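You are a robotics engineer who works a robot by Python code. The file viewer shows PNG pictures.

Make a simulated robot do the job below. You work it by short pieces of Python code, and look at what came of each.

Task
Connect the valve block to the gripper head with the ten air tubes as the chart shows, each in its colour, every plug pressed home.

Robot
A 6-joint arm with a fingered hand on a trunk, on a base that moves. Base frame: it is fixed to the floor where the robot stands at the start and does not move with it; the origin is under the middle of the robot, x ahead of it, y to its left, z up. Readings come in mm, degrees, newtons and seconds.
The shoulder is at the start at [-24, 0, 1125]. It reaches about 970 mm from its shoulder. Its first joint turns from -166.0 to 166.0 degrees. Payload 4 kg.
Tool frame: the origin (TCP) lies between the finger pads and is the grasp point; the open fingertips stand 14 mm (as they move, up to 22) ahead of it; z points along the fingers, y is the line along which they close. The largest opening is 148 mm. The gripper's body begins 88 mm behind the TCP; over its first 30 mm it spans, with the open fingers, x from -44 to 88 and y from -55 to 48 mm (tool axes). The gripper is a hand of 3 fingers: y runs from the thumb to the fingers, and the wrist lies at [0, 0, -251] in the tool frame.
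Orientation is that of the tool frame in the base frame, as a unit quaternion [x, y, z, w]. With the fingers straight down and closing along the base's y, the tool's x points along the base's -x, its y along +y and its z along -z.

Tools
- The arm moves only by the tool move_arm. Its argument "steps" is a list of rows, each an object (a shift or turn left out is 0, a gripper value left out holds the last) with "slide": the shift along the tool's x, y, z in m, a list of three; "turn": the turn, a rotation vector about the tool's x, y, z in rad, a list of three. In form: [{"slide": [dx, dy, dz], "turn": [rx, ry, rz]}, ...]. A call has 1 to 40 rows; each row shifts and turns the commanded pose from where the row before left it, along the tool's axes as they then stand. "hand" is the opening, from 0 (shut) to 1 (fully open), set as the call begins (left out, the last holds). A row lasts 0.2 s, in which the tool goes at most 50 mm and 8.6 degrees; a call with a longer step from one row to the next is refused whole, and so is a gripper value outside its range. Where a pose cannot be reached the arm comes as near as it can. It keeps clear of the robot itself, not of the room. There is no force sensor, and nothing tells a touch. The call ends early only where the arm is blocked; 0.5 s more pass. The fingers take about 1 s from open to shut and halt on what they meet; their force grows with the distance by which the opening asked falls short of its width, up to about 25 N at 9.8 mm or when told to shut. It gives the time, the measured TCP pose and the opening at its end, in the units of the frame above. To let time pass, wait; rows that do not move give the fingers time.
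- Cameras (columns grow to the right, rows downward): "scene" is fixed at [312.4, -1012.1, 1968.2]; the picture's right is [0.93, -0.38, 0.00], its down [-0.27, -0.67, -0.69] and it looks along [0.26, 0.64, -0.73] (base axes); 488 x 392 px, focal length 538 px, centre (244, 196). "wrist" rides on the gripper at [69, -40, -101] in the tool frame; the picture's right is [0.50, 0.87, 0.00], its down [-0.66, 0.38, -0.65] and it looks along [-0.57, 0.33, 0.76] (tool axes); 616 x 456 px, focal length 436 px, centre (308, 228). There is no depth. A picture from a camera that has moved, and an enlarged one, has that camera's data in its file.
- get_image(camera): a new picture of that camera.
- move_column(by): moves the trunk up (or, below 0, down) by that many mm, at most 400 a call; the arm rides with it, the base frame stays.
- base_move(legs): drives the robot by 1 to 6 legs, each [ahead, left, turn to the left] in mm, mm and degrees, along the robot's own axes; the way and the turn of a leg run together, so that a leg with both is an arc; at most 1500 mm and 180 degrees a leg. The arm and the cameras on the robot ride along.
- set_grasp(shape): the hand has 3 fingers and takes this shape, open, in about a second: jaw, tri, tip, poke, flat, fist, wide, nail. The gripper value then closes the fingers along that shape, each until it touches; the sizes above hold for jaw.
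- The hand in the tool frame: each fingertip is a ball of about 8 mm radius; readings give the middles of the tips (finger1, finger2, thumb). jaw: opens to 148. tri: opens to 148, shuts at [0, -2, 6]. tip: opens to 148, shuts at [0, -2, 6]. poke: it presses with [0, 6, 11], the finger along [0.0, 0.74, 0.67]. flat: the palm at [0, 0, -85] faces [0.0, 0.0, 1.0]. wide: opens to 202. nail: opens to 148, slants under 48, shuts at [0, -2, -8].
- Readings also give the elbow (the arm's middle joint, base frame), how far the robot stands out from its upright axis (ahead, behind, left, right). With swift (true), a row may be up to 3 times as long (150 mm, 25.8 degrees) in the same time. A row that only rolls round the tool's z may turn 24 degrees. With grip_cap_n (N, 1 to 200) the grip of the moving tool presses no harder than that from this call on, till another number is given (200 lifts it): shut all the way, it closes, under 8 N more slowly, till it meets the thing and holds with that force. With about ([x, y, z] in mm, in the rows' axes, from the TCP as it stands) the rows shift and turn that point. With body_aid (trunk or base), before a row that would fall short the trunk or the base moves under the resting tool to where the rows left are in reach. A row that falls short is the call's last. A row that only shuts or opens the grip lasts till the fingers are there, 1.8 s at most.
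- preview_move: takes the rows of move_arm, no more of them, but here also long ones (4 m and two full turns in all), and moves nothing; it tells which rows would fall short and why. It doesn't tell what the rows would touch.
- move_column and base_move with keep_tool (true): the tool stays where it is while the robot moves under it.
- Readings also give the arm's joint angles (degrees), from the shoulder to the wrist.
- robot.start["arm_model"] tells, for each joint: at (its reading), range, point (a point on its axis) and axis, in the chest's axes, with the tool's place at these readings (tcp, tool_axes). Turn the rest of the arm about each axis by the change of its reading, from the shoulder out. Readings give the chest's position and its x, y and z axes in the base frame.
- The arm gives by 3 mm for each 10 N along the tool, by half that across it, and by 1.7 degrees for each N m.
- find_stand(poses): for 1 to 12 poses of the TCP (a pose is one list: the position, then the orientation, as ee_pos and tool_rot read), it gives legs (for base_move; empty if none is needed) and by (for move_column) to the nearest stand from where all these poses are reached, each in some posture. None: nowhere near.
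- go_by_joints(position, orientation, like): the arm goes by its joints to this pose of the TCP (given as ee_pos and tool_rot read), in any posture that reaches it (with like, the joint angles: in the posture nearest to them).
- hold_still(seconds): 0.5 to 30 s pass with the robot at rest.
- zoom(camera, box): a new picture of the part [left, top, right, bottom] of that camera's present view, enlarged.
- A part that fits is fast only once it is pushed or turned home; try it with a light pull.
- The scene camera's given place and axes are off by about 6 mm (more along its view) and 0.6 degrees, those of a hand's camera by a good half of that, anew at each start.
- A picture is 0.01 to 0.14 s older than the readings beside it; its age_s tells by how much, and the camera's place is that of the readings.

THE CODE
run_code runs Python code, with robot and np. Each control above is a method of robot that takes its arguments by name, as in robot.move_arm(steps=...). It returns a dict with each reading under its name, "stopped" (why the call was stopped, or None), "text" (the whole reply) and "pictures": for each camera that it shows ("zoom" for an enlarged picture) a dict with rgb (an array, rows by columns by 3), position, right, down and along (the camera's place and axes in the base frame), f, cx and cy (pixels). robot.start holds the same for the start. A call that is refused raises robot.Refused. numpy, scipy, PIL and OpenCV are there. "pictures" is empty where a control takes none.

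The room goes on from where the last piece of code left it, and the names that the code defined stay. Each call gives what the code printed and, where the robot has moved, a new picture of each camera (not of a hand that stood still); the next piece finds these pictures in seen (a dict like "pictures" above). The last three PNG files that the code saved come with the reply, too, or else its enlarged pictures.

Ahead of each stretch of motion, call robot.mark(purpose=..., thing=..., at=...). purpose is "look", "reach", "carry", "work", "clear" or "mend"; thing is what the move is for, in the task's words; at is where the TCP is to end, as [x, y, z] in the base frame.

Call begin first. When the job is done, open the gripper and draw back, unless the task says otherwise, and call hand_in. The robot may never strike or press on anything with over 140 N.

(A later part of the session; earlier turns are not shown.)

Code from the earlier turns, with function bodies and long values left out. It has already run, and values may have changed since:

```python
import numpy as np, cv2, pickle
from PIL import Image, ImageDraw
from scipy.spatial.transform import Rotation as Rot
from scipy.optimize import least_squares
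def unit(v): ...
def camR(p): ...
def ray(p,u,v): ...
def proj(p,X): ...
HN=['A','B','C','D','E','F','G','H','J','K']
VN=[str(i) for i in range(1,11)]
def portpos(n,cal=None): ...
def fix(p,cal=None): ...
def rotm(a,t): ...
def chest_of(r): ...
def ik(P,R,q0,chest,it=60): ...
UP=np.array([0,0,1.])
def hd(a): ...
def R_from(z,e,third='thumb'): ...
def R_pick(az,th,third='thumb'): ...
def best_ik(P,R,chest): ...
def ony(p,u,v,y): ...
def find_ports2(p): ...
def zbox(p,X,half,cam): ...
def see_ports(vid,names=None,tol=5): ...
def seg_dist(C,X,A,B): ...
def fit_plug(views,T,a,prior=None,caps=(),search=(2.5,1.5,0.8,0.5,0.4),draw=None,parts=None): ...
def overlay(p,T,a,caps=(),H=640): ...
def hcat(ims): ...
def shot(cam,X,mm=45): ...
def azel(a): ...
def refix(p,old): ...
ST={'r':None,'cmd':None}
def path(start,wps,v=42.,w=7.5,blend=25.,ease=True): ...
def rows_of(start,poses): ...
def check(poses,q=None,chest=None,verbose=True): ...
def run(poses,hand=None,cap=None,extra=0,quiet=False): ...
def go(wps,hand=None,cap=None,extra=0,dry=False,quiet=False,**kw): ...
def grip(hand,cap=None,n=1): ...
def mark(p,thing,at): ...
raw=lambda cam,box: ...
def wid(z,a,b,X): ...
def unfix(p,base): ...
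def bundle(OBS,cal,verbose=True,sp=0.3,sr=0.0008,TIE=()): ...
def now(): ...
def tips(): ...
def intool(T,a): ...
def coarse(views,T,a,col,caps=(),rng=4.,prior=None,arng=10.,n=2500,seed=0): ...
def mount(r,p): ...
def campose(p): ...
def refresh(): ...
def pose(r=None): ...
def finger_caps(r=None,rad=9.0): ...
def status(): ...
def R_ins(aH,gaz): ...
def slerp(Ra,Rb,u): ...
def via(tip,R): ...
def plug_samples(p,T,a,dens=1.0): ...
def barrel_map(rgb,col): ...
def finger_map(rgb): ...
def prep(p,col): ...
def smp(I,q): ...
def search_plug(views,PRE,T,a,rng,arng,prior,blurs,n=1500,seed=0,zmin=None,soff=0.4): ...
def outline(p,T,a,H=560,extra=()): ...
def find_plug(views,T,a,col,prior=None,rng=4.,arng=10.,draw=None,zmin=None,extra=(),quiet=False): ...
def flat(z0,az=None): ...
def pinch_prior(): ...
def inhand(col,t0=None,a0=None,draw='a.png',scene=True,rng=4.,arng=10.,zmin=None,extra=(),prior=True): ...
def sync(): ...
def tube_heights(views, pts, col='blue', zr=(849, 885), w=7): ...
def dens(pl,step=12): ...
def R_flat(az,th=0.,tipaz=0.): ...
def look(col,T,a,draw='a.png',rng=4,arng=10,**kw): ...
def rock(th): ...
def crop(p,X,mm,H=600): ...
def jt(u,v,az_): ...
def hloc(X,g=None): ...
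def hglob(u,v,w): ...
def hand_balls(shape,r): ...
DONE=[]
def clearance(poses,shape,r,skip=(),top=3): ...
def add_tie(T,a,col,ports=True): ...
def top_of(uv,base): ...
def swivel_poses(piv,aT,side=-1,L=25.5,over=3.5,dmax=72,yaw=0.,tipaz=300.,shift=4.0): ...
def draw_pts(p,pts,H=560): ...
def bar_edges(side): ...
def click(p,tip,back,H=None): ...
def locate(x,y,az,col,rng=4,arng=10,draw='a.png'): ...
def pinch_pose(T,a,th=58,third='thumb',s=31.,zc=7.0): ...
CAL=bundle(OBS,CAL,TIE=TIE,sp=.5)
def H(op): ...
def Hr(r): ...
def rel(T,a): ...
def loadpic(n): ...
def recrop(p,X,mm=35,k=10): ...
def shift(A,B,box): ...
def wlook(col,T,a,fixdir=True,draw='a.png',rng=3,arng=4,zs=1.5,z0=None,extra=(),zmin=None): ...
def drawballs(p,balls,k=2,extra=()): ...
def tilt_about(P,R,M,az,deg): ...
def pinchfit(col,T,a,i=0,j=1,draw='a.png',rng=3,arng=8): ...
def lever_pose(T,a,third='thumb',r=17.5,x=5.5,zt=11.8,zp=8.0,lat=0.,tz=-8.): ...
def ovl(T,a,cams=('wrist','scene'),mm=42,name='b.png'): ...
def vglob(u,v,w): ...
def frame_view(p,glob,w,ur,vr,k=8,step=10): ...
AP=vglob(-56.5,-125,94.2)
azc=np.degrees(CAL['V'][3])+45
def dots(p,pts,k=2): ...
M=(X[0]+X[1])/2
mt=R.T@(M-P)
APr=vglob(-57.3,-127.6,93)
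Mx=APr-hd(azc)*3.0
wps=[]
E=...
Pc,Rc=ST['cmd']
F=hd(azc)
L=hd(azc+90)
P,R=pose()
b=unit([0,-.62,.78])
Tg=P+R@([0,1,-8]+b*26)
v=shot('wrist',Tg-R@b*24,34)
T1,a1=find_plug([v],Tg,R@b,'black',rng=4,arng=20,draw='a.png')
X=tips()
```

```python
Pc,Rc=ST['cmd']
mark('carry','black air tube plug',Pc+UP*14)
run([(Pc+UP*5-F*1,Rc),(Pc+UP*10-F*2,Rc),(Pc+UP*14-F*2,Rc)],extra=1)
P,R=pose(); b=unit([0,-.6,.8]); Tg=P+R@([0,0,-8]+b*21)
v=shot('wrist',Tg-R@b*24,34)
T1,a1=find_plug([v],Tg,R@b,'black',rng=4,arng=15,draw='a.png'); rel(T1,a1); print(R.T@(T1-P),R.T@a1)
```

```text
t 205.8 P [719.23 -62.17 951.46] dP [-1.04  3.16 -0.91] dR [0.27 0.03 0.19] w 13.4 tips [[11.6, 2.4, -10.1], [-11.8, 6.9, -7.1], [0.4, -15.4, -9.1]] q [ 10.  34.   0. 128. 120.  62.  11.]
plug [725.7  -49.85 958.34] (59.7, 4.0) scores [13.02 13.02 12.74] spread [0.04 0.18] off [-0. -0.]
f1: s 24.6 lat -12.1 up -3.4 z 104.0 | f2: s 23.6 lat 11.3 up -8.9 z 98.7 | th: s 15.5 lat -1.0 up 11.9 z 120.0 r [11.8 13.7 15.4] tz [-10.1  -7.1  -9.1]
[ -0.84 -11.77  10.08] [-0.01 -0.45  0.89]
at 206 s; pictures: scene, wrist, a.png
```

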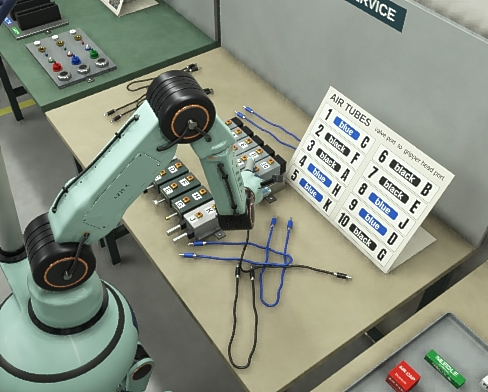

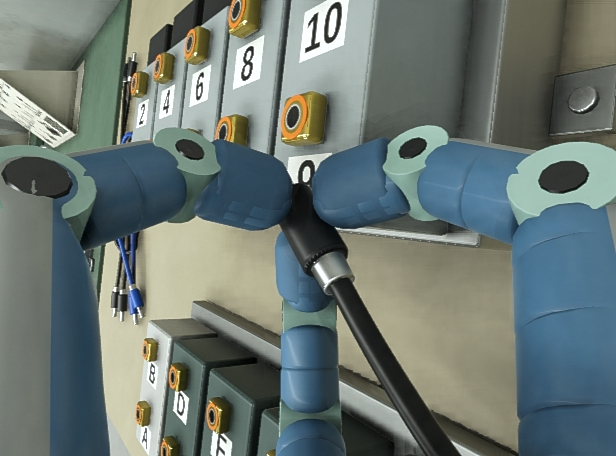

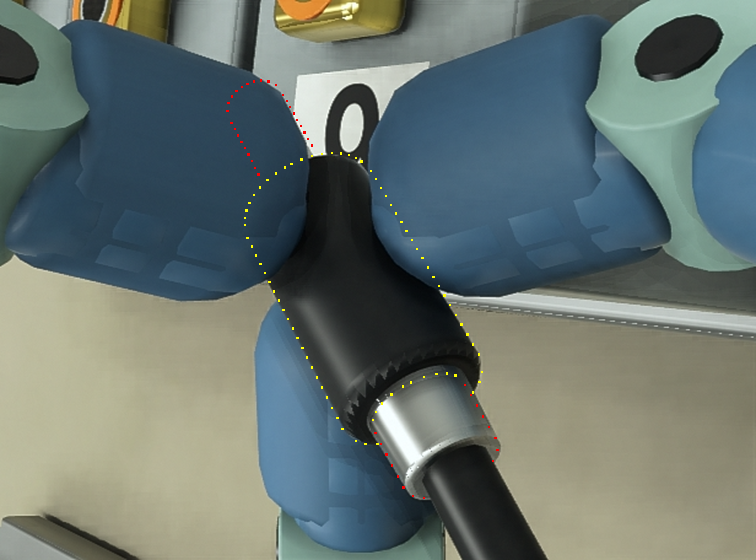

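```python
src='''
def held(col,t,b,rng=3,arng=12,draw='a.png',mm=30,scene=False,extra=(),zmin=None):
    P,R=pose(); X=P+R@(t-b*24); vs=[shot('wrist',X,mm)]+([shot('scene',X,45)] if scene else [])
    T,a=find_plug(vs,P+R@t,R@b,col,rng=rng,arng=arng,draw=draw,extra=extra,zmin=zmin); t,b=R.T@(T-P),R.T@a
    f=np.array(ST['r']['fingertips']); s_=(t-f)@b; d=np.linalg.norm(t-f-s_[:,None]*b,axis=1)
    print('held: tip',t,'dir',b,'phi',np.degrees(np.arccos(b[2])).round(1),'finger s',s_,'dist',d)
    return t,b
'''
open('lib20.py','w').write(src); exec(src)
t0,b0=R.T@(T1-P),R.T@a1
grip(H(3),cap=15,n=3)
b=unit(b0+[0,0,.6]); t1,b1=held('black',t0-b0*20+b*20,b,arng=18)
```

```text
t 207.2 P [719.12 -62.17 951.46] dP [-1.15  3.15 -0.92] dR [0.27 0.03 0.19] w 12.6 tips [[9.5, 3.0, -11.7], [-11.1, 5.1, -9.0], [-0.9, -14.1, -10.6]] q [ 10.  34.   0. 128. 120.  62.  11.]
plug [726.93 -51.54 959.15] (56.9, 1.6) scores [13.51 13.51  4.74] spread [0.04 7.21] off [ 0. -0.]
held: tip [  1.19 -12.22   9.08] dir [ 0.03 -0.42  0.91] phi 24.7 finger s [24.94 24.05 17.17] dist [10.52 14.13 10.02]
at 207 s; pictures: scene, wrist, a.png
```

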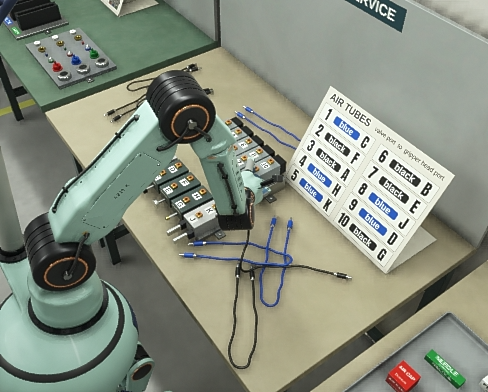

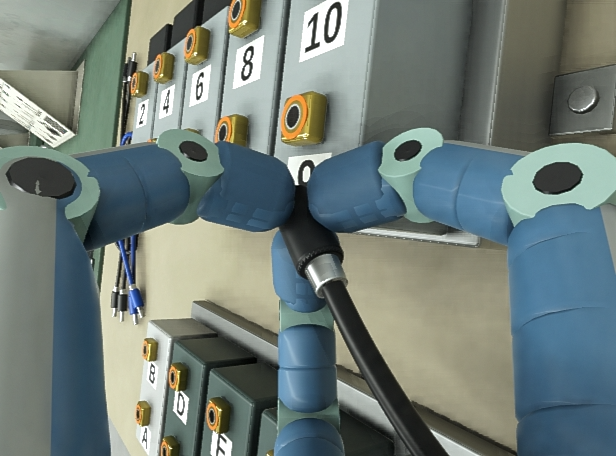

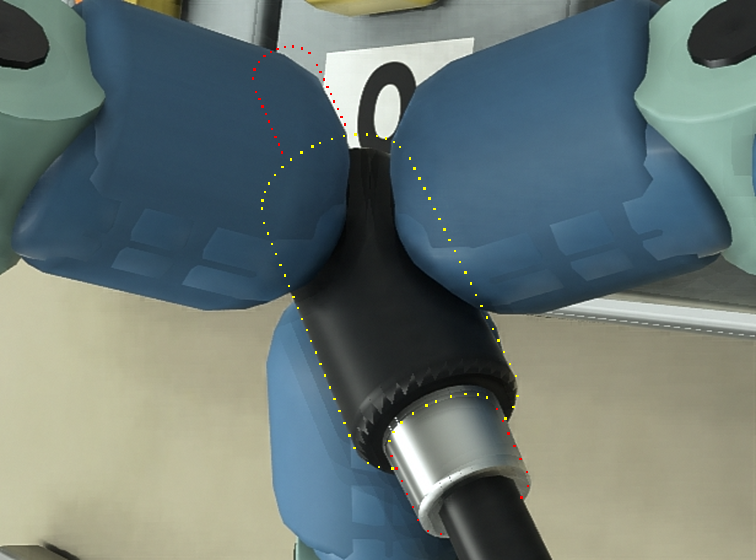

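```python
sync(); P,R=pose()
tH,aH=t1.copy(),b1.copy()
R2=R_ins(aH,237); P2=portpos('7')+UP*14-R2@tH
print(azel(R2[:,2]),azel(R2@[0,-1,0]))
Rm=slerp(R,R2,.5); tip0=P+R@tH
wps=[(tip0+UP*22-slerp(R,R2,.15)@tH,slerp(R,R2,.15),20),((tip0+portpos('7'))/2+UP*28-Rm@tH,Rm),(P2,R2)]
ps=go(wps,dry=True); print(clearance(ps,'nail',13))
mark('carry','black air tube plug',P2)
go(wps)
t1,b1=held('black',tH,aH,scene=True,mm=36,extra=[portpos('7')])
```

```text
(-123.0, -65.3) (62.1, -24.6)
rows 14 ik err 0.07 end [-21.  51.   0.  53. -12.  92. 155.] min [-21.  20.   0.  53. -12.  26.  11.] max [ 10.  51.   0. 128. 120.  92. 155.] step 27.0
every row is in reach
fingertips at the last pose, as now bent (base frame): [[734.0, 1.0, 990.0], [715.0, 8.0, 990.0], [733.0, 19.0, 983.0]]
[('valve', (3.4, 'f10', 0)), ('mod', (35.9, 'f22', 0)), ('vbase', (46.3, 'f11', 0))]
rows 14 ik err 0.07 end [-21.  51.   0.  53. -12.  92. 155.] min [-21.  20.   0.  53. -12.  26.  11.] max [ 10.  51.   0. 128. 120.  92. 155.] step 27.0
t 210.3 P [722.17   1.89 977.9 ] dP [-2.08 -2.34  0.09] dR [ 0.18 -0.22 -0.22] w 12.6 tips [[10.0, 4.1, -9.8], [-11.9, 3.5, -10.3], [-0.9, -14.1, -10.6]] q [-21.  51.   0.  53. -12.  92. 155.]
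plug [722.26   6.89 965.22] (-154.3, -82.0) scores [26.64 26.63 26.6 ] spread [0.06 0.05] off [0.07 0.01]
held: tip [-1.94 -9.27  9.8 ] dir [-0.05 -0.31  0.95] phi 18.0 finger s [23.31 22.53 17.97] dist [12.74 12.6  10.84]
at 211 s; pictures: scene, wrist, a.png
```

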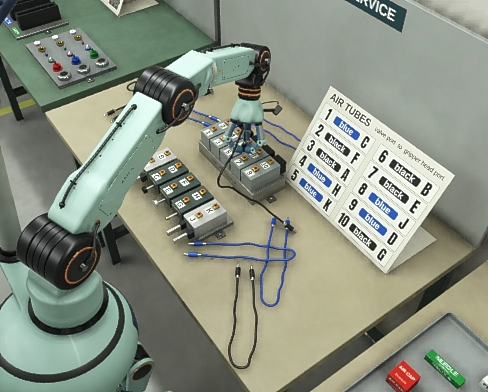

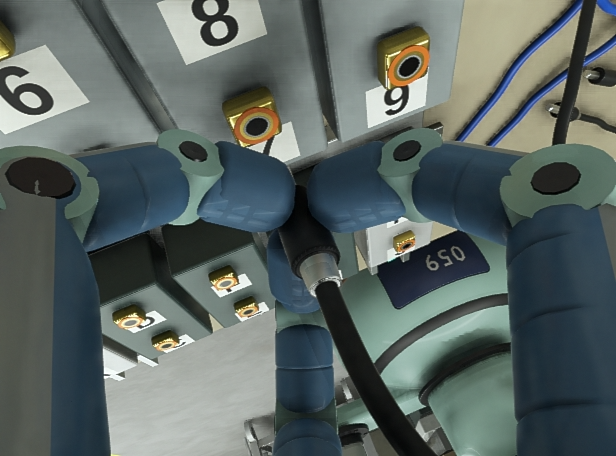

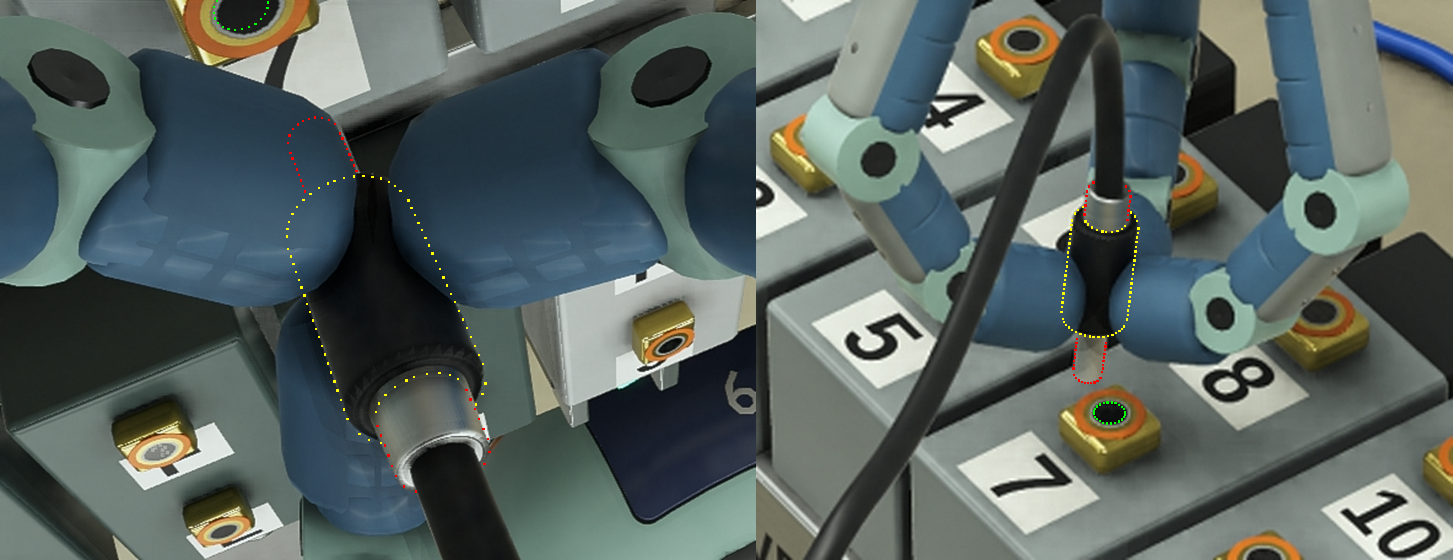

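```python
print(portpos('7'))
r=robot.hold_still(seconds=2); ST['r']=r
t1,b1=held('black',t1,b1,scene=True,mm=42,extra=[portpos('7')])
```

```text
[728.44  10.3  950.44]
plug [721.69   6.73 965.44] (-169.0, -80.0) scores [26.48 26.4  26.4 ] spread [0.02 0.04] off [0.1  0.11]
held: tip [-2.48 -8.69  9.69] dir [-0.1  -0.3   0.95] phi 18.8 finger s [23.22 21.48 17.73] dist [13.49 12.98 11.37]
at 213 s; pictures: scene, wrist, a.png
```

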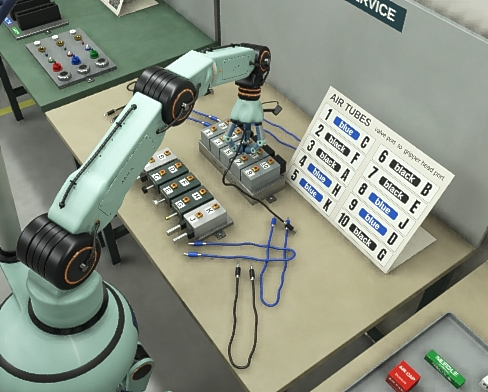

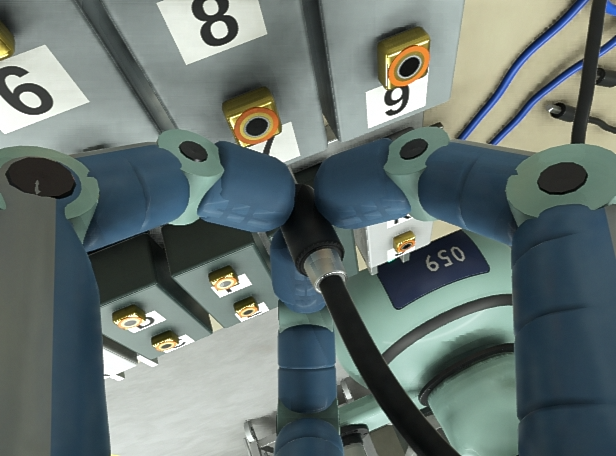

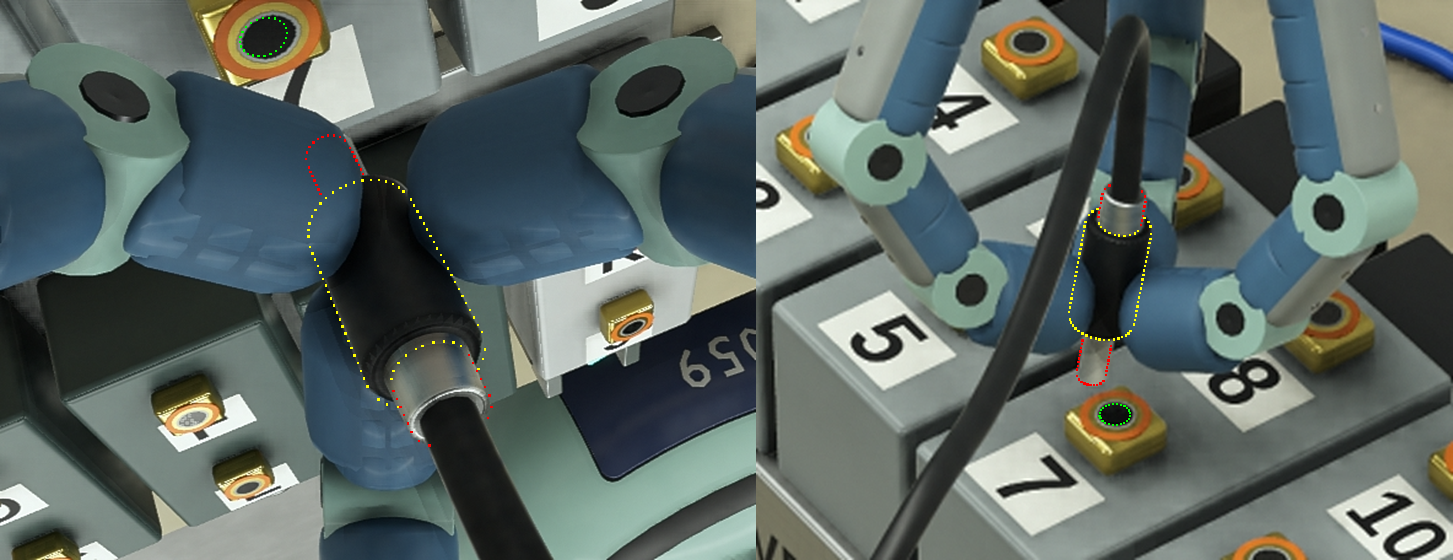

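```python
src='''
def truepose(verbose=True,tol=4):
    raw=robot.get_image(camera='wrist')['pictures']['wrist']; ST['w']=raw; p=fix(raw); P,R=campose(raw); ST['for']=ST['r']
    big=dict(p); big['rgb']=cv2.resize(p['rgb'],None,fx=2,fy=2,interpolation=cv2.INTER_CUBIC); ob=[]
    for u,v,ar in find_ports2(big):
        d=ray(p,u/2,v/2); e=[(np.linalg.norm(np.cross(d,portpos(n)-p['position'])),n) for n in HN+VN if n not in DONE]; e.sort()
        if e[0][0]<tol: ob.append((e[0][1],u/2,v/2))
    if not ob:
        ST['pose']=(P,R); ST['cam']=p
        if verbose: print('no ports seen')
        return P,R
    X=np.array([portpos(o[0]) for o in ob]); U=np.array([o[1:] for o in ob]); D=np.linalg.norm(X-p['position'],axis=1)[:,None]
    def cam(x):
        q=dict(p); Q=Rot.from_rotvec(x[:3]).as_matrix(); q['position']=p['position']+x[3:]; q['right'],q['down'],q['along']=(Q@camR(p)).T; return q,Q
    res=lambda x:np.r_[((proj(cam(x)[0],X)-U)*D/p['f']/(.0012*D)).ravel(),x[:3]/np.radians(.15),x[3:]/1.3]
    o=least_squares(res,np.zeros(6),x_scale=[.002]*3+[1]*3,loss='soft_l1',f_scale=2); q,Q=cam(o.x)
    P2=q['position']+Q@(P-p['position']); ST['pose']=(P2,Q@R); ST['cam']=q
    if verbose: print('ports',[o_[0] for o_ in ob],'shift',P2-P,'rot',np.degrees(o.x[:3]),'res',np.abs(((proj(q,X)-U)*D/p['f'])).max().round(2))
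    return ST['pose']
def tshot(X,mm):
    p=ST['cam']; half=min(max(mm*p['f']/np.linalg.norm(X-p['position']),25),307)
    z=dict(robot.zoom(camera='wrist',box=zbox(p,X,half,'wrist'))['pictures']['zoom']); z['fixed']=True
    for k in('position','right','down','along'): z[k]=p[k]
    return z
SC=fix(robot.start['pictures']['scene'])
def sshot(X,mm):
    return fix(robot.zoom(camera='scene',box=zbox(SC,X,max(mm*SC['f']/np.linalg.norm(X-SC['position']),25),'scene'))['pictures']['zoom'])
def held(col,t,b,port=None,rng=3,arng=10,draw='a.png',mm=38,scene=True,zmin=None):
    P,R=truepose(); X=P+R@(t-b*18); vs=[tshot(X,mm)]+([sshot(X,45)] if scene else []); ST['vs']=vs
    T,a=find_plug(vs,P+R@t,R@b,col,rng=rng,arng=arng,draw=draw,extra=[portpos(port)] if port else (),zmin=zmin); t,b=R.T@(T-P),R.T@a
    f=np.array(ST['r']['fingertips']); s_=(t-f)@b; d=np.linalg.norm(t-f-s_[:,None]*b,axis=1)
    print('held: tip',t,'dir',b,'phi',np.degrees(np.arccos(b[2])).round(1),'finger s',s_,'dist',d)
    if port: print('tip - port',T-portpos(port),'lean',np.degrees(a[:2]))
    return t,b
def upright(R,b):
    a=R@b; ax=np.cross(a,-UP); n=np.linalg.norm(ax)
    return R if n<1e-9 else Rot.from_rotvec(ax/n*np.arctan2(n,-a[2])).as_matrix()@R
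'''
open('lib21.py','w').write(src); exec(src)
t1,b1=held('black',t1,b1,'7',draw=None)
P,R=pose(); ST['cmd']=(P,R); R2=upright(R,b1)
go([(portpos('7')+UP*5-R2@t1,R2,8)],w=5,extra=1)
t1,b1=held('black',t1,b1,'7')
```

```text
ports ['9', '7'] shift [0.16 0.69 0.06] rot [-0.   -0.01 -0.02] res 0.03
plug [722.09   7.46 964.82] (-169.0, -80.2) scores [24.22 24.17 24.15] spread [0.06 0.09] off [0.15 0.17]
held: tip [-2.27 -9.1  10.25] dir [-0.1  -0.31  0.95] phi 18.8 finger s [23.83 22.17 18.33] dist [13.41 13.25 11.2 ]
tip - port [-6.35 -2.84 14.39] lean [-9.6  -1.87]
rows 4 ik err 0.0 end [-22.  44.   0.  67. -16.  77. 161.] min [-22.  44.   0.  53. -16.  77. 155.] max [-21.  51.   0.  67. -12.  92. 161.] step 5.0
t 213.7 P [725.82   5.92 970.08] dP [-0.81  0.9   1.92] dR [-0.02  0.3   0.39] w 12.8 tips [[10.4, 3.8, -8.5], [-11.2, 4.8, -9.6], [-0.9, -14.1, -10.6]] q [-22.  45.   0.  66. -16.  78. 161.]
ports ['9', 'K'] shift [ 0.25  0.14 -0.59] rot [ 0.02 -0.03  0.02] res 0.05
plug [727.1   10.89 955.7 ] (-94.2, -89.1) scores [21.67 21.66 21.64] spread [0.1 0.1] off [0.69 0.39]
held: tip [-2.74 -8.72 11.44] dir [-0.09 -0.3   0.95] phi 18.0 finger s [23.84 23.26 19.52] dist [12.59 12.49 11.7 ]
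tip - port [-1.34  0.59  5.27] lean [-0.06 -0.86]
at 214 s; pictures: scene, wrist, a.png
```

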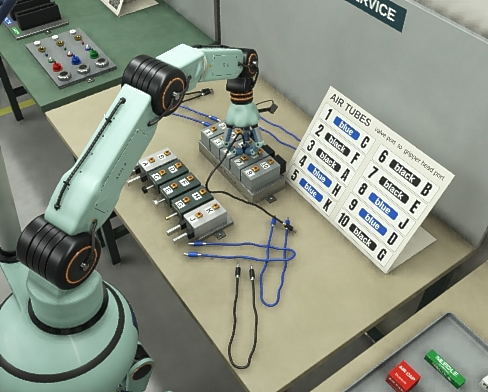

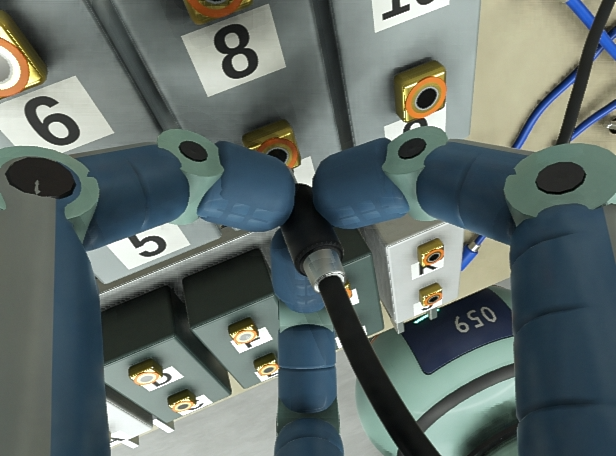

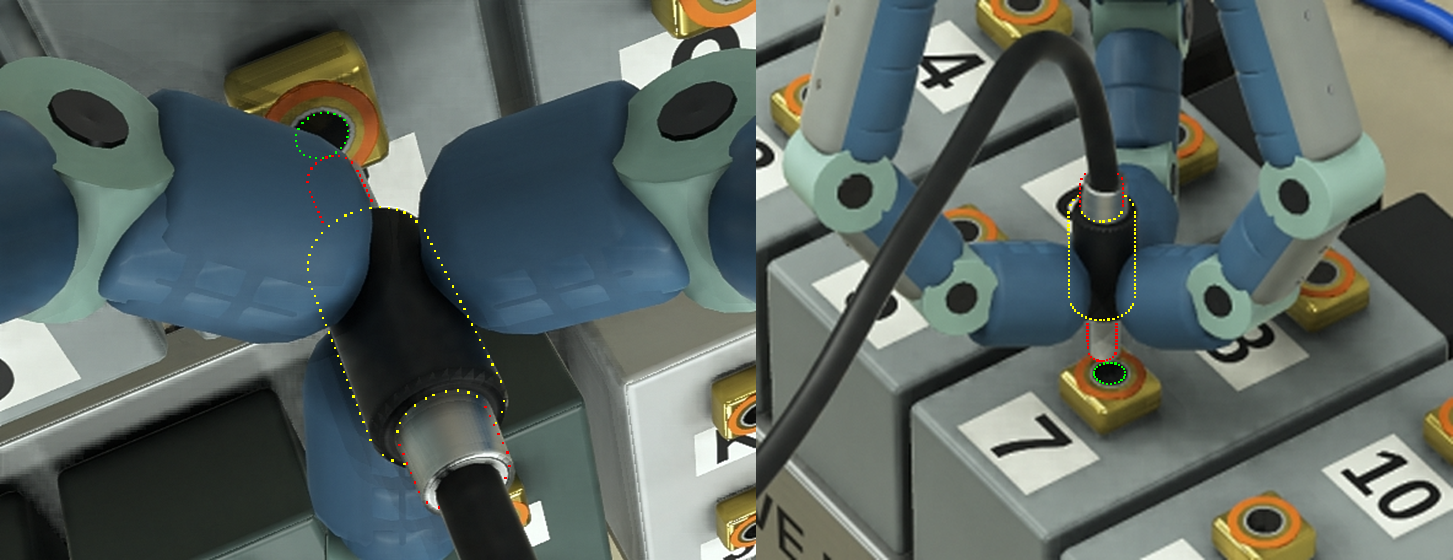

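```python
P,R=pose(); ST['cmd']=(P,R); Pa=P+[0.95,-0.45,0]
mark('work','black air tube plug in port 7',Pa-UP*13)
run([(Pa-UP*1.5,R),(Pa-UP*4.5,R),(Pa-UP*7.5,R),(Pa-UP*10.5,R),(Pa-UP*13.3,R)],extra=1)
t1,b1=held('black',t1,b1,'7',zmin=portpos('7')[2])
Image.fromarray(sshot(portpos('7')+UP*10,30)['rgb']).resize((976,784),Image.LANCZOS).save('b.png')
```

```text
t 215.5 P [728.02   5.95 959.23] dP [1.   0.35 3.05] dR [ 0.07  0.03 -0.02] w 13.3 tips [[9.9, 2.7, -10.0], [-11.2, 4.8, -9.6], [-0.3, -13.0, -10.4]] q [-22.  46.   0.  66. -16.  77. 161.]
no ports seen
plug [728.21  10.73 945.71] (-126.8, -88.2) scores [21.02 20.87 20.85] spread [0.05 0.07] off [0.58 0.43]
held: tip [-3.4  -8.18 11.28] dir [-0.1  -0.28  0.96] phi 17.2 finger s [24.67 22.8  19.68] dist [11.81 12.07 10.76]
tip - port [-0.22  0.43 -4.73] lean [-1.09 -1.45]
at 216 s; pictures: scene, wrist, a.png, b.png
```

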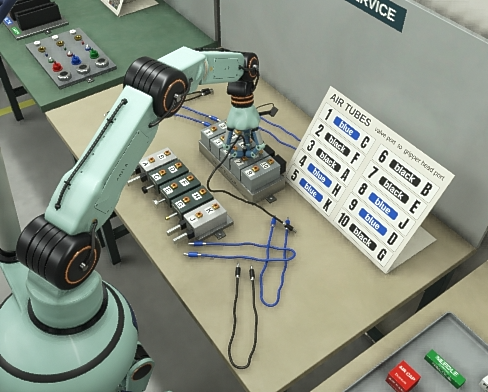

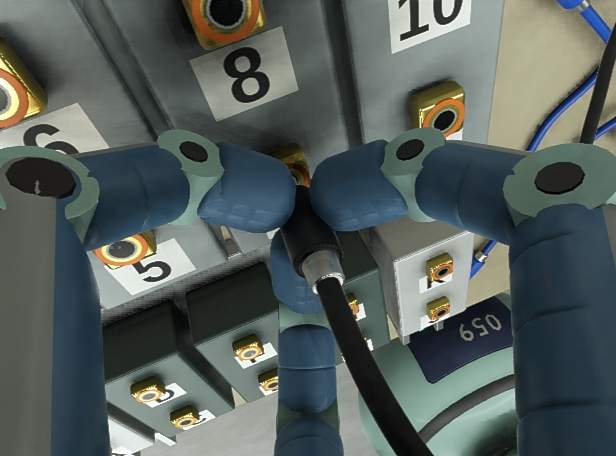

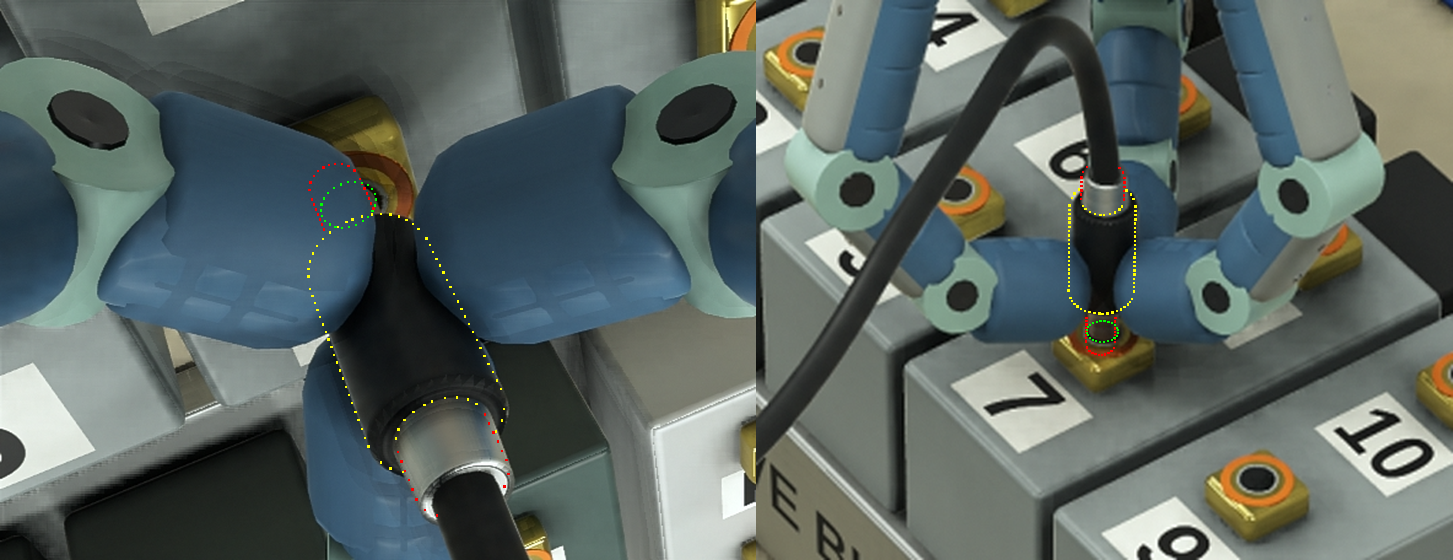

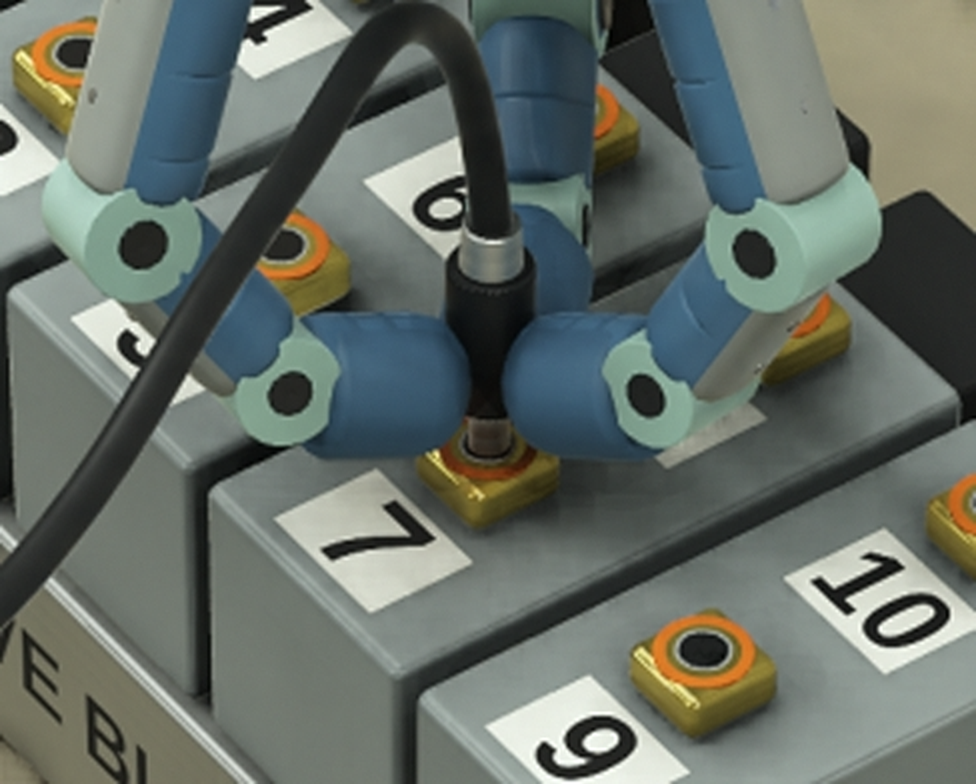

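```python
Pc,Rc=ST['cmd']
run([(Pc-UP*d,Rc) for d in (3,6,9)],extra=1)
t1,b1=held('black',t1,b1,'7',zmin=portpos('7')[2])
Image.fromarray(sshot(portpos('7')+UP*10,30)['rgb']).resize((976,784),Image.LANCZOS).save('b.png')
```

```text
t 216.5 P [727.55   5.51 950.64] dP [ 0.53 -0.1   3.46] dR [ 0.06  0.03 -0.13] w 13.3 tips [[10.0, 4.3, -9.8], [-10.4, 5.2, -9.8], [-0.5, -12.9, -11.1]] q [-22.  46.   0.  66. -16.  76. 161.]
ports ['K'] shift [-0.2   0.02  0.29] rot [-0.01  0.02 -0.01] res 0.02
plug [729.28  12.08 939.73] (66.4, -89.1) scores [20.28 20.11 19.95] spread [0.11 0.07] off [-0.16 -0.13]
held: tip [-2.53 -9.76  8.4 ] dir [-0.1  -0.32  0.94] phi 19.7 finger s [22.88 21.22 17.54] dist [12.75 12.91  9.31]
tip - port [  0.84   1.78 -10.71] lean [0.34 0.79]
at 217 s; pictures: scene, wrist, a.png, b.png
```

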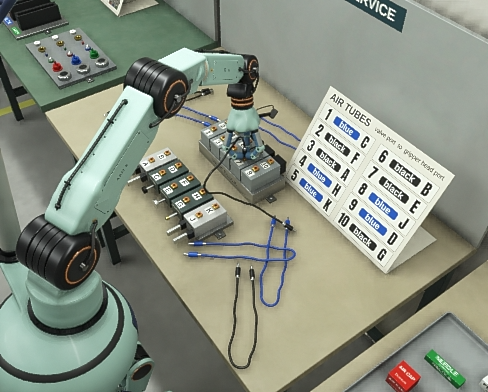

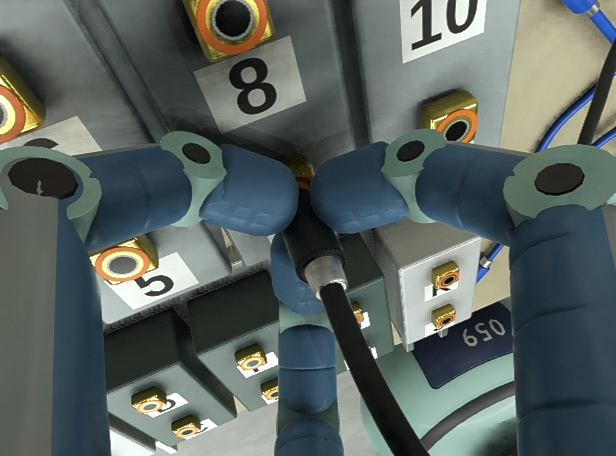

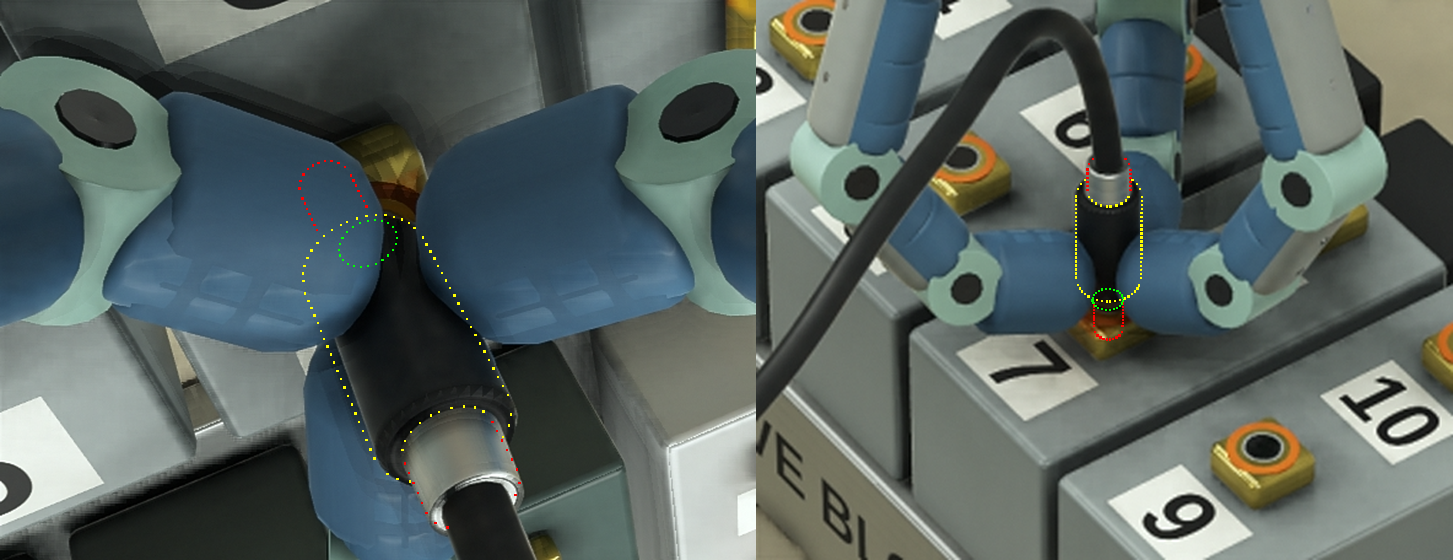

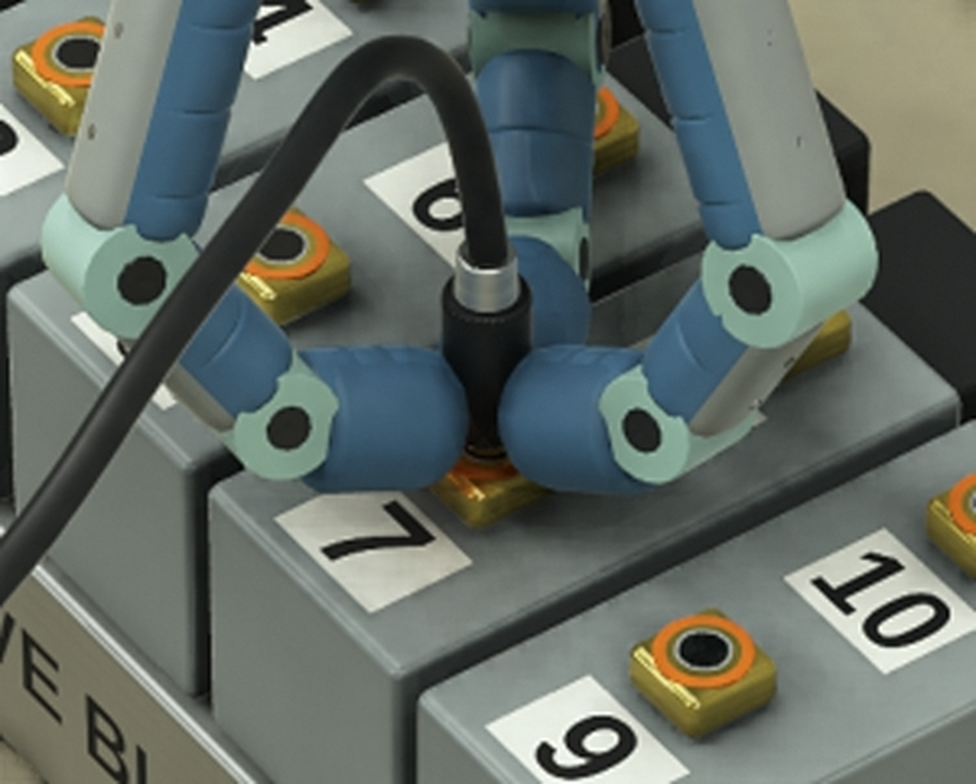

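```python
src='''
def depth(port,col,d0=11.,draw='b.png',lean=.02,quiet=False):
    q=portpos(port); v=sshot(q+UP*16,40)
    def pr(t,aa):
        m=t+aa*((q[2]-3-t[2])/aa[2]); return [(m[0]-q[0])/.1,(m[1]-q[1])/.1,aa[0]/lean,aa[1]/lean]
    T,a=find_plug([v],q-UP*d0,-UP,col,prior=pr,rng=3,arng=2,draw=None,zmin=q[2]+1,quiet=True)
    if draw: outline(v,T,a,H=784).save(draw)
    if not quiet: print('depth',port,round(q[2]-T[2],2),'lean',np.degrees(a[:2]))
    return q[2]-T[2]
'''
open('lib22.py','w').write(src); exec(src)
d=depth('7','black',draw=None)
P,R=pose(); Pc,Rc=ST['cmd']; Rv=upright(R,np.array([0,0,1.]))
Pv=portpos('7')+UP*(-d+32-8)
mark('reach','black air tube plug in port 7',Pv)
run([(Pc+UP*3,Rc)],hand=H(24),cap=200,extra=1)
go([(Pv,Rv,6)],w=5)
truepose(); print(pose()[0]-Pv); d=depth('7','black',d)
```

```text
depth 7 8.75 lean [0.48 0.74]
t 217.5 P [728.08   4.72 949.31] dP [ 1.06 -0.88 -0.87] dR [-0.06  0.1  -0.07] w 20.7 tips [[13.5, 6.6, -9.9], [-15.8, 7.2, -9.4], [-0.2, -17.0, -12.0]] q [-22.  46.   0.  66. -16.  76. 161.]
rows 6 ik err 0.0 end [-17.  35.   0.  82.  -3.  56. 152.] min [-22.  35.   0.  66. -16.  56. 152.] max [-17.  46.   0.  82.  -3.  76. 161.] step 5.0
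t 219.2 P [729.17   9.34 964.73] dP [ 0.73 -0.97 -0.96] dR [-0.19 -0.27 -0.15] w 23.1 tips [[17.1, 10.2, -8.7], [-17.5, 8.9, -8.8], [-0.3, -19.6, -8.9]] q [-17.  35.   0.  82.  -3.  56. 152.]
ports ['K', 'J'] shift [-0.14  0.28 -0.14] rot [ 0.01 -0.01 -0.01] res 0.07
[ 0.59 -0.68 -1.1 ]
depth 7 10.06 lean [0.25 1.52]
at 219 s; pictures: scene, wrist, b.png
```

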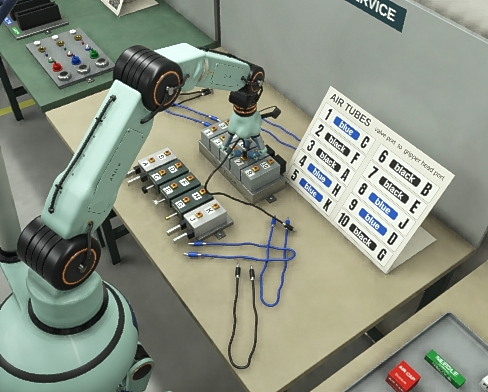

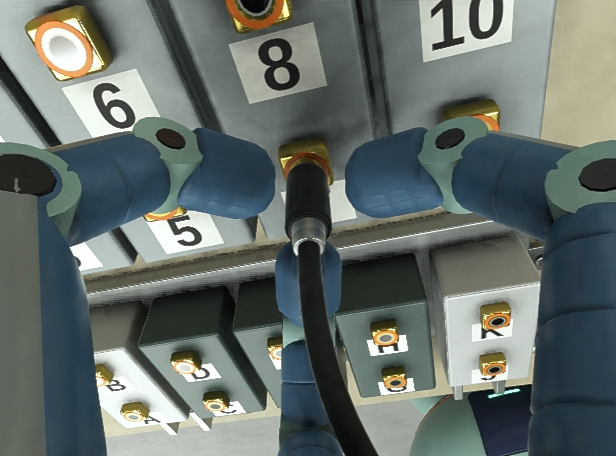

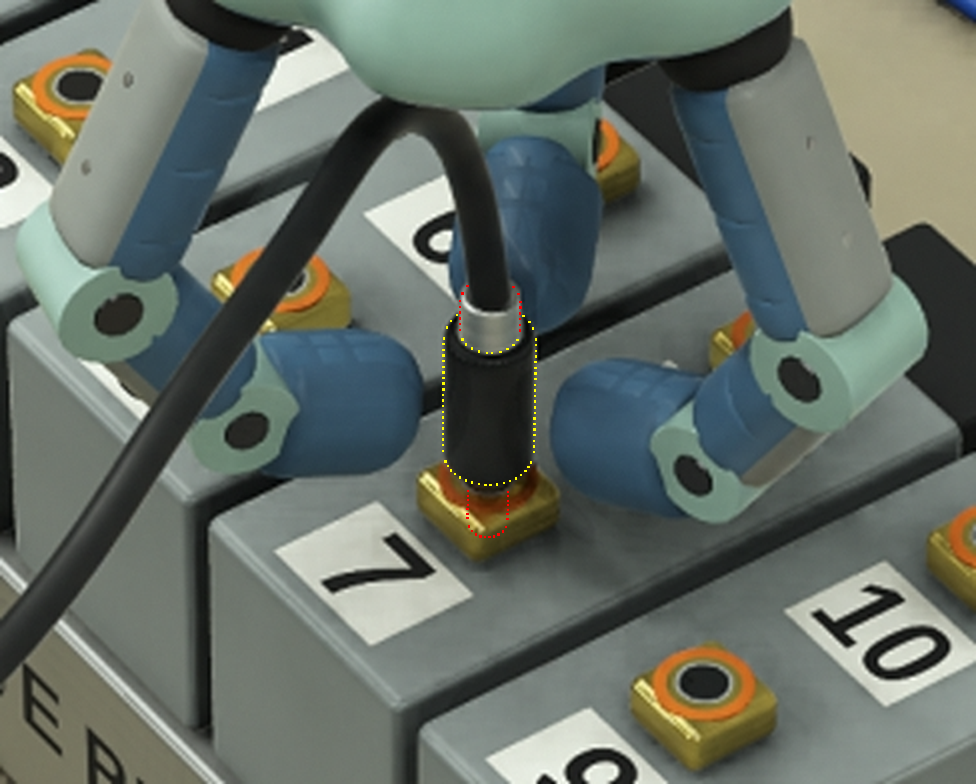

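```python
P,R=pose(); ST['cmd']=(P,R)
Pv=portpos('7')+UP*(-10.3+31-8)
mark('work','black air tube plug in port 7',Pv-UP*4)
run([(Pv,R)],quiet=True)
grip(0,cap=200,n=1)
run([(Pv-UP*x,R) for x in (3,6,9)],extra=1)
truepose(); print(pose()[0]-Pv); d=depth('7','black',13)
```

```text
t 221.5 P [727.66   8.87 962.62] dP [-0.77 -1.43 -0.52] dR [-0.08  0.07  0.05] w 8.7 tips [[10.6, 5.1, -8.5], [-10.7, 6.2, -8.8], [0.1, -12.1, -9.5]] q [-17.  35.   0.  82.  -3.  55. 152.]
t 222.5 P [728.9   10.08 960.35] dP [ 0.46 -0.22  6.21] dR [ 0.01 -0.12  0.08] w 9.4 tips [[10.6, 5.1, -8.5], [-10.7, 6.2, -8.8], [0.1, -12.1, -9.5]] q [-17.  36.   0.  82.  -3.  55. 152.]
ports ['K', 'J'] shift [-0.83  0.51  0.69] rot [ 0.    0.05 -0.05] res 0.07
[-0.37  0.29 -2.1 ]
depth 7 10.15 lean [-0.01 -0.54]
at 223 s; pictures: scene, wrist, b.png
```

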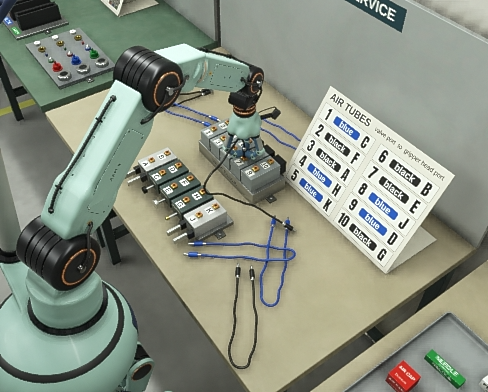

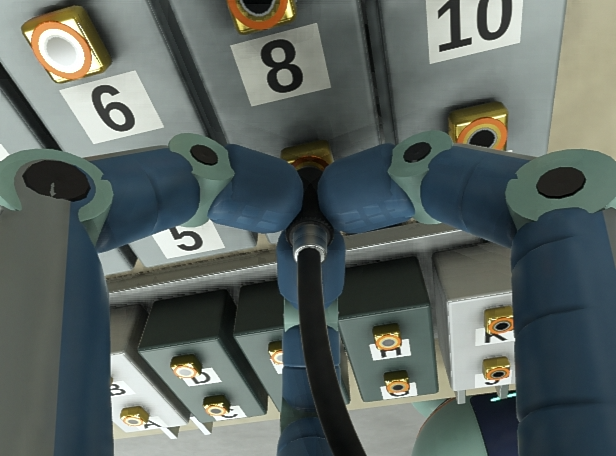

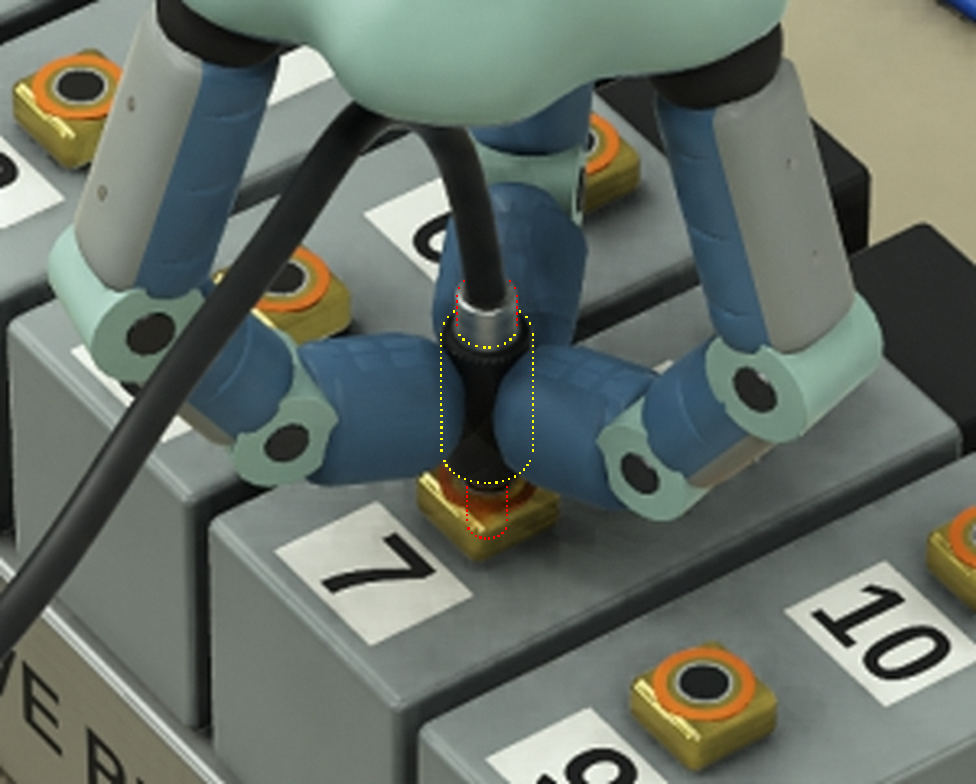

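```python
Pc,Rc=ST['cmd']
run([(Pc-UP*x,Rc) for x in (3.5,7)],extra=1)
truepose(); print(pose()[0]-Pv); d=depth('7','black',12)
```

```text
t 223.3 P [728.8   10.4  957.02] dP [0.36 0.1  9.88] dR [ 0.03 -0.29  0.02] w 9.5 tips [[10.6, 5.1, -8.5], [-10.7, 6.2, -8.8], [0.0, -12.6, -10.1]] q [-17.  36.   0.  82.  -3.  55. 152.]
ports ['J'] shift [-0.25  0.27  0.2 ] rot [ 0.    0.02 -0.02] res 0.02
[ 0.11  0.38 -5.91]
depth 7 10.21 lean [-0.09 -0.17]
at 223 s; pictures: scene, wrist, b.png
```

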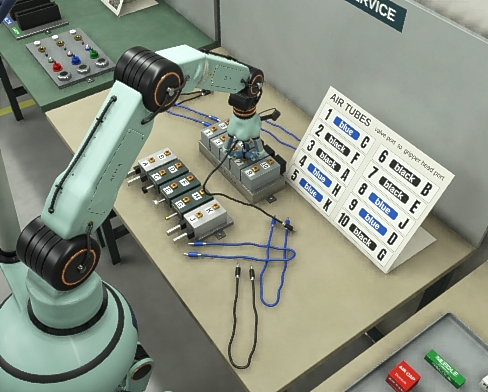

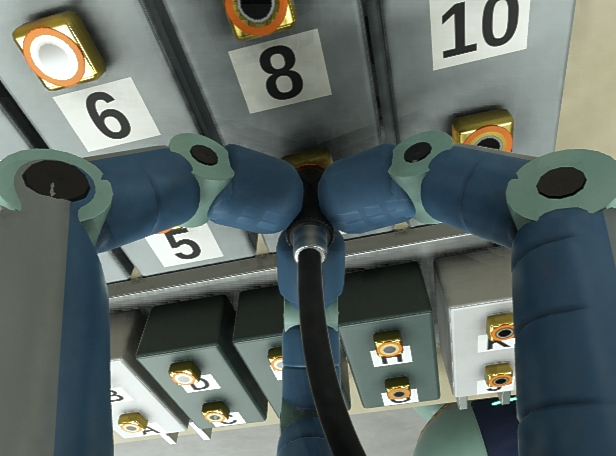

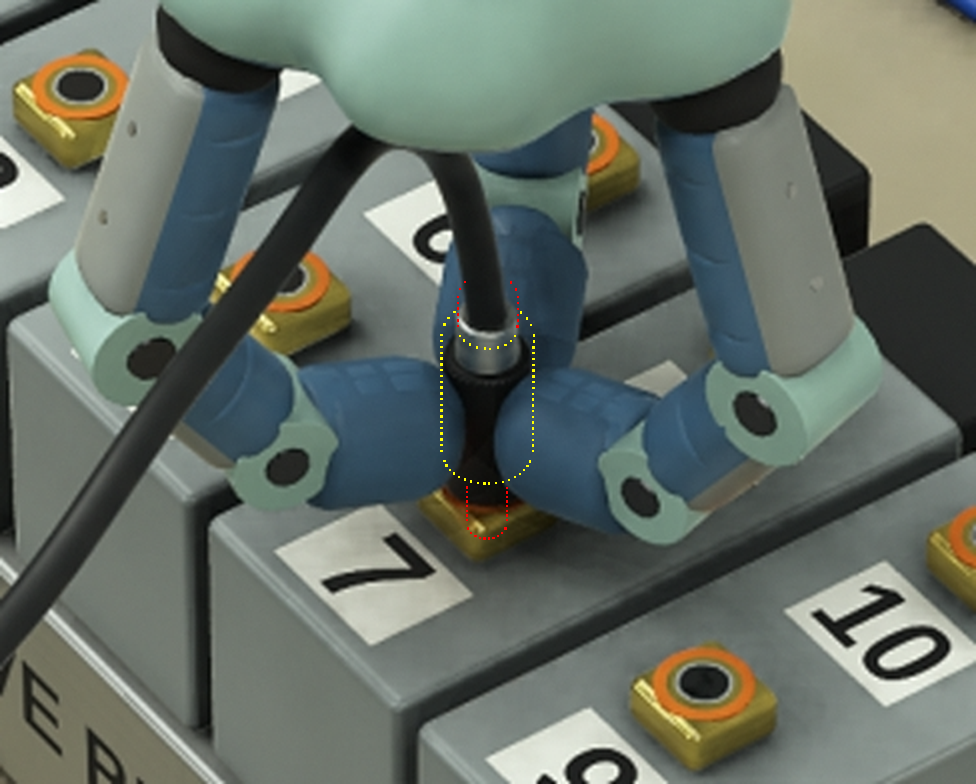

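```python
src='''
def depthview(port,name='b.png',k=3):
    q=portpos(port); v=sshot(q+UP*16,40); c=proj(v,q+UP*16); im=Image.fromarray(v['rgb']).resize((488*k,392*k),Image.LANCZOS); d=ImageDraw.Draw(im)
    t=np.linspace(0,2*np.pi,41)[:,None]; ring=np.c_[np.cos(t),np.sin(t),0*t]
    for z_,r_,c_ in ((45-14,4.2,(0,255,0)),(38-14,6.5,(0,255,0)),(0,6.5,(0,255,0)),(45-10,4.2,(255,0,0))):
        for u,w_ in proj(v,q+UP*z_+r_*ring)*k: d.rectangle([u-.8,w_-.8,u+.8,w_+.8],fill=c_)
    im=im.crop((int(c[0]*k-220),int(c[1]*k-260),int(c[0]*k+220),int(c[1]*k+260)))
    if name: im.save(name)
    return im
'''
open('lib23.py','w').write(src); exec(src)
i1=depthview('7',None)
Pc,Rc=ST['cmd']
run([(Pc+UP*x,Rc) for x in (5,10,13.5)],extra=1)
truepose(); print(pose()[0]-Pv); hcat([i1,depthview('7',None)]).save('b.png')
```

```text
t 224.4 P [729.15  10.12 958.34] dP [ 0.72 -0.18 -2.3 ] dR [-0.22  0.3  -0.02] w 8.3 tips [[10.6, 5.1, -8.5], [-10.5, 5.8, -8.7], [0.3, -10.7, -8.8]] q [-17.  36.   0.  82.  -3.  55. 152.]
ports ['J'] shift [ 0.    0.35 -0.23] rot [ 0.02 -0.01 -0.02] res 0.02
[ 0.72  0.16 -5.03]
at 224 s; pictures: scene, wrist, b.png
```

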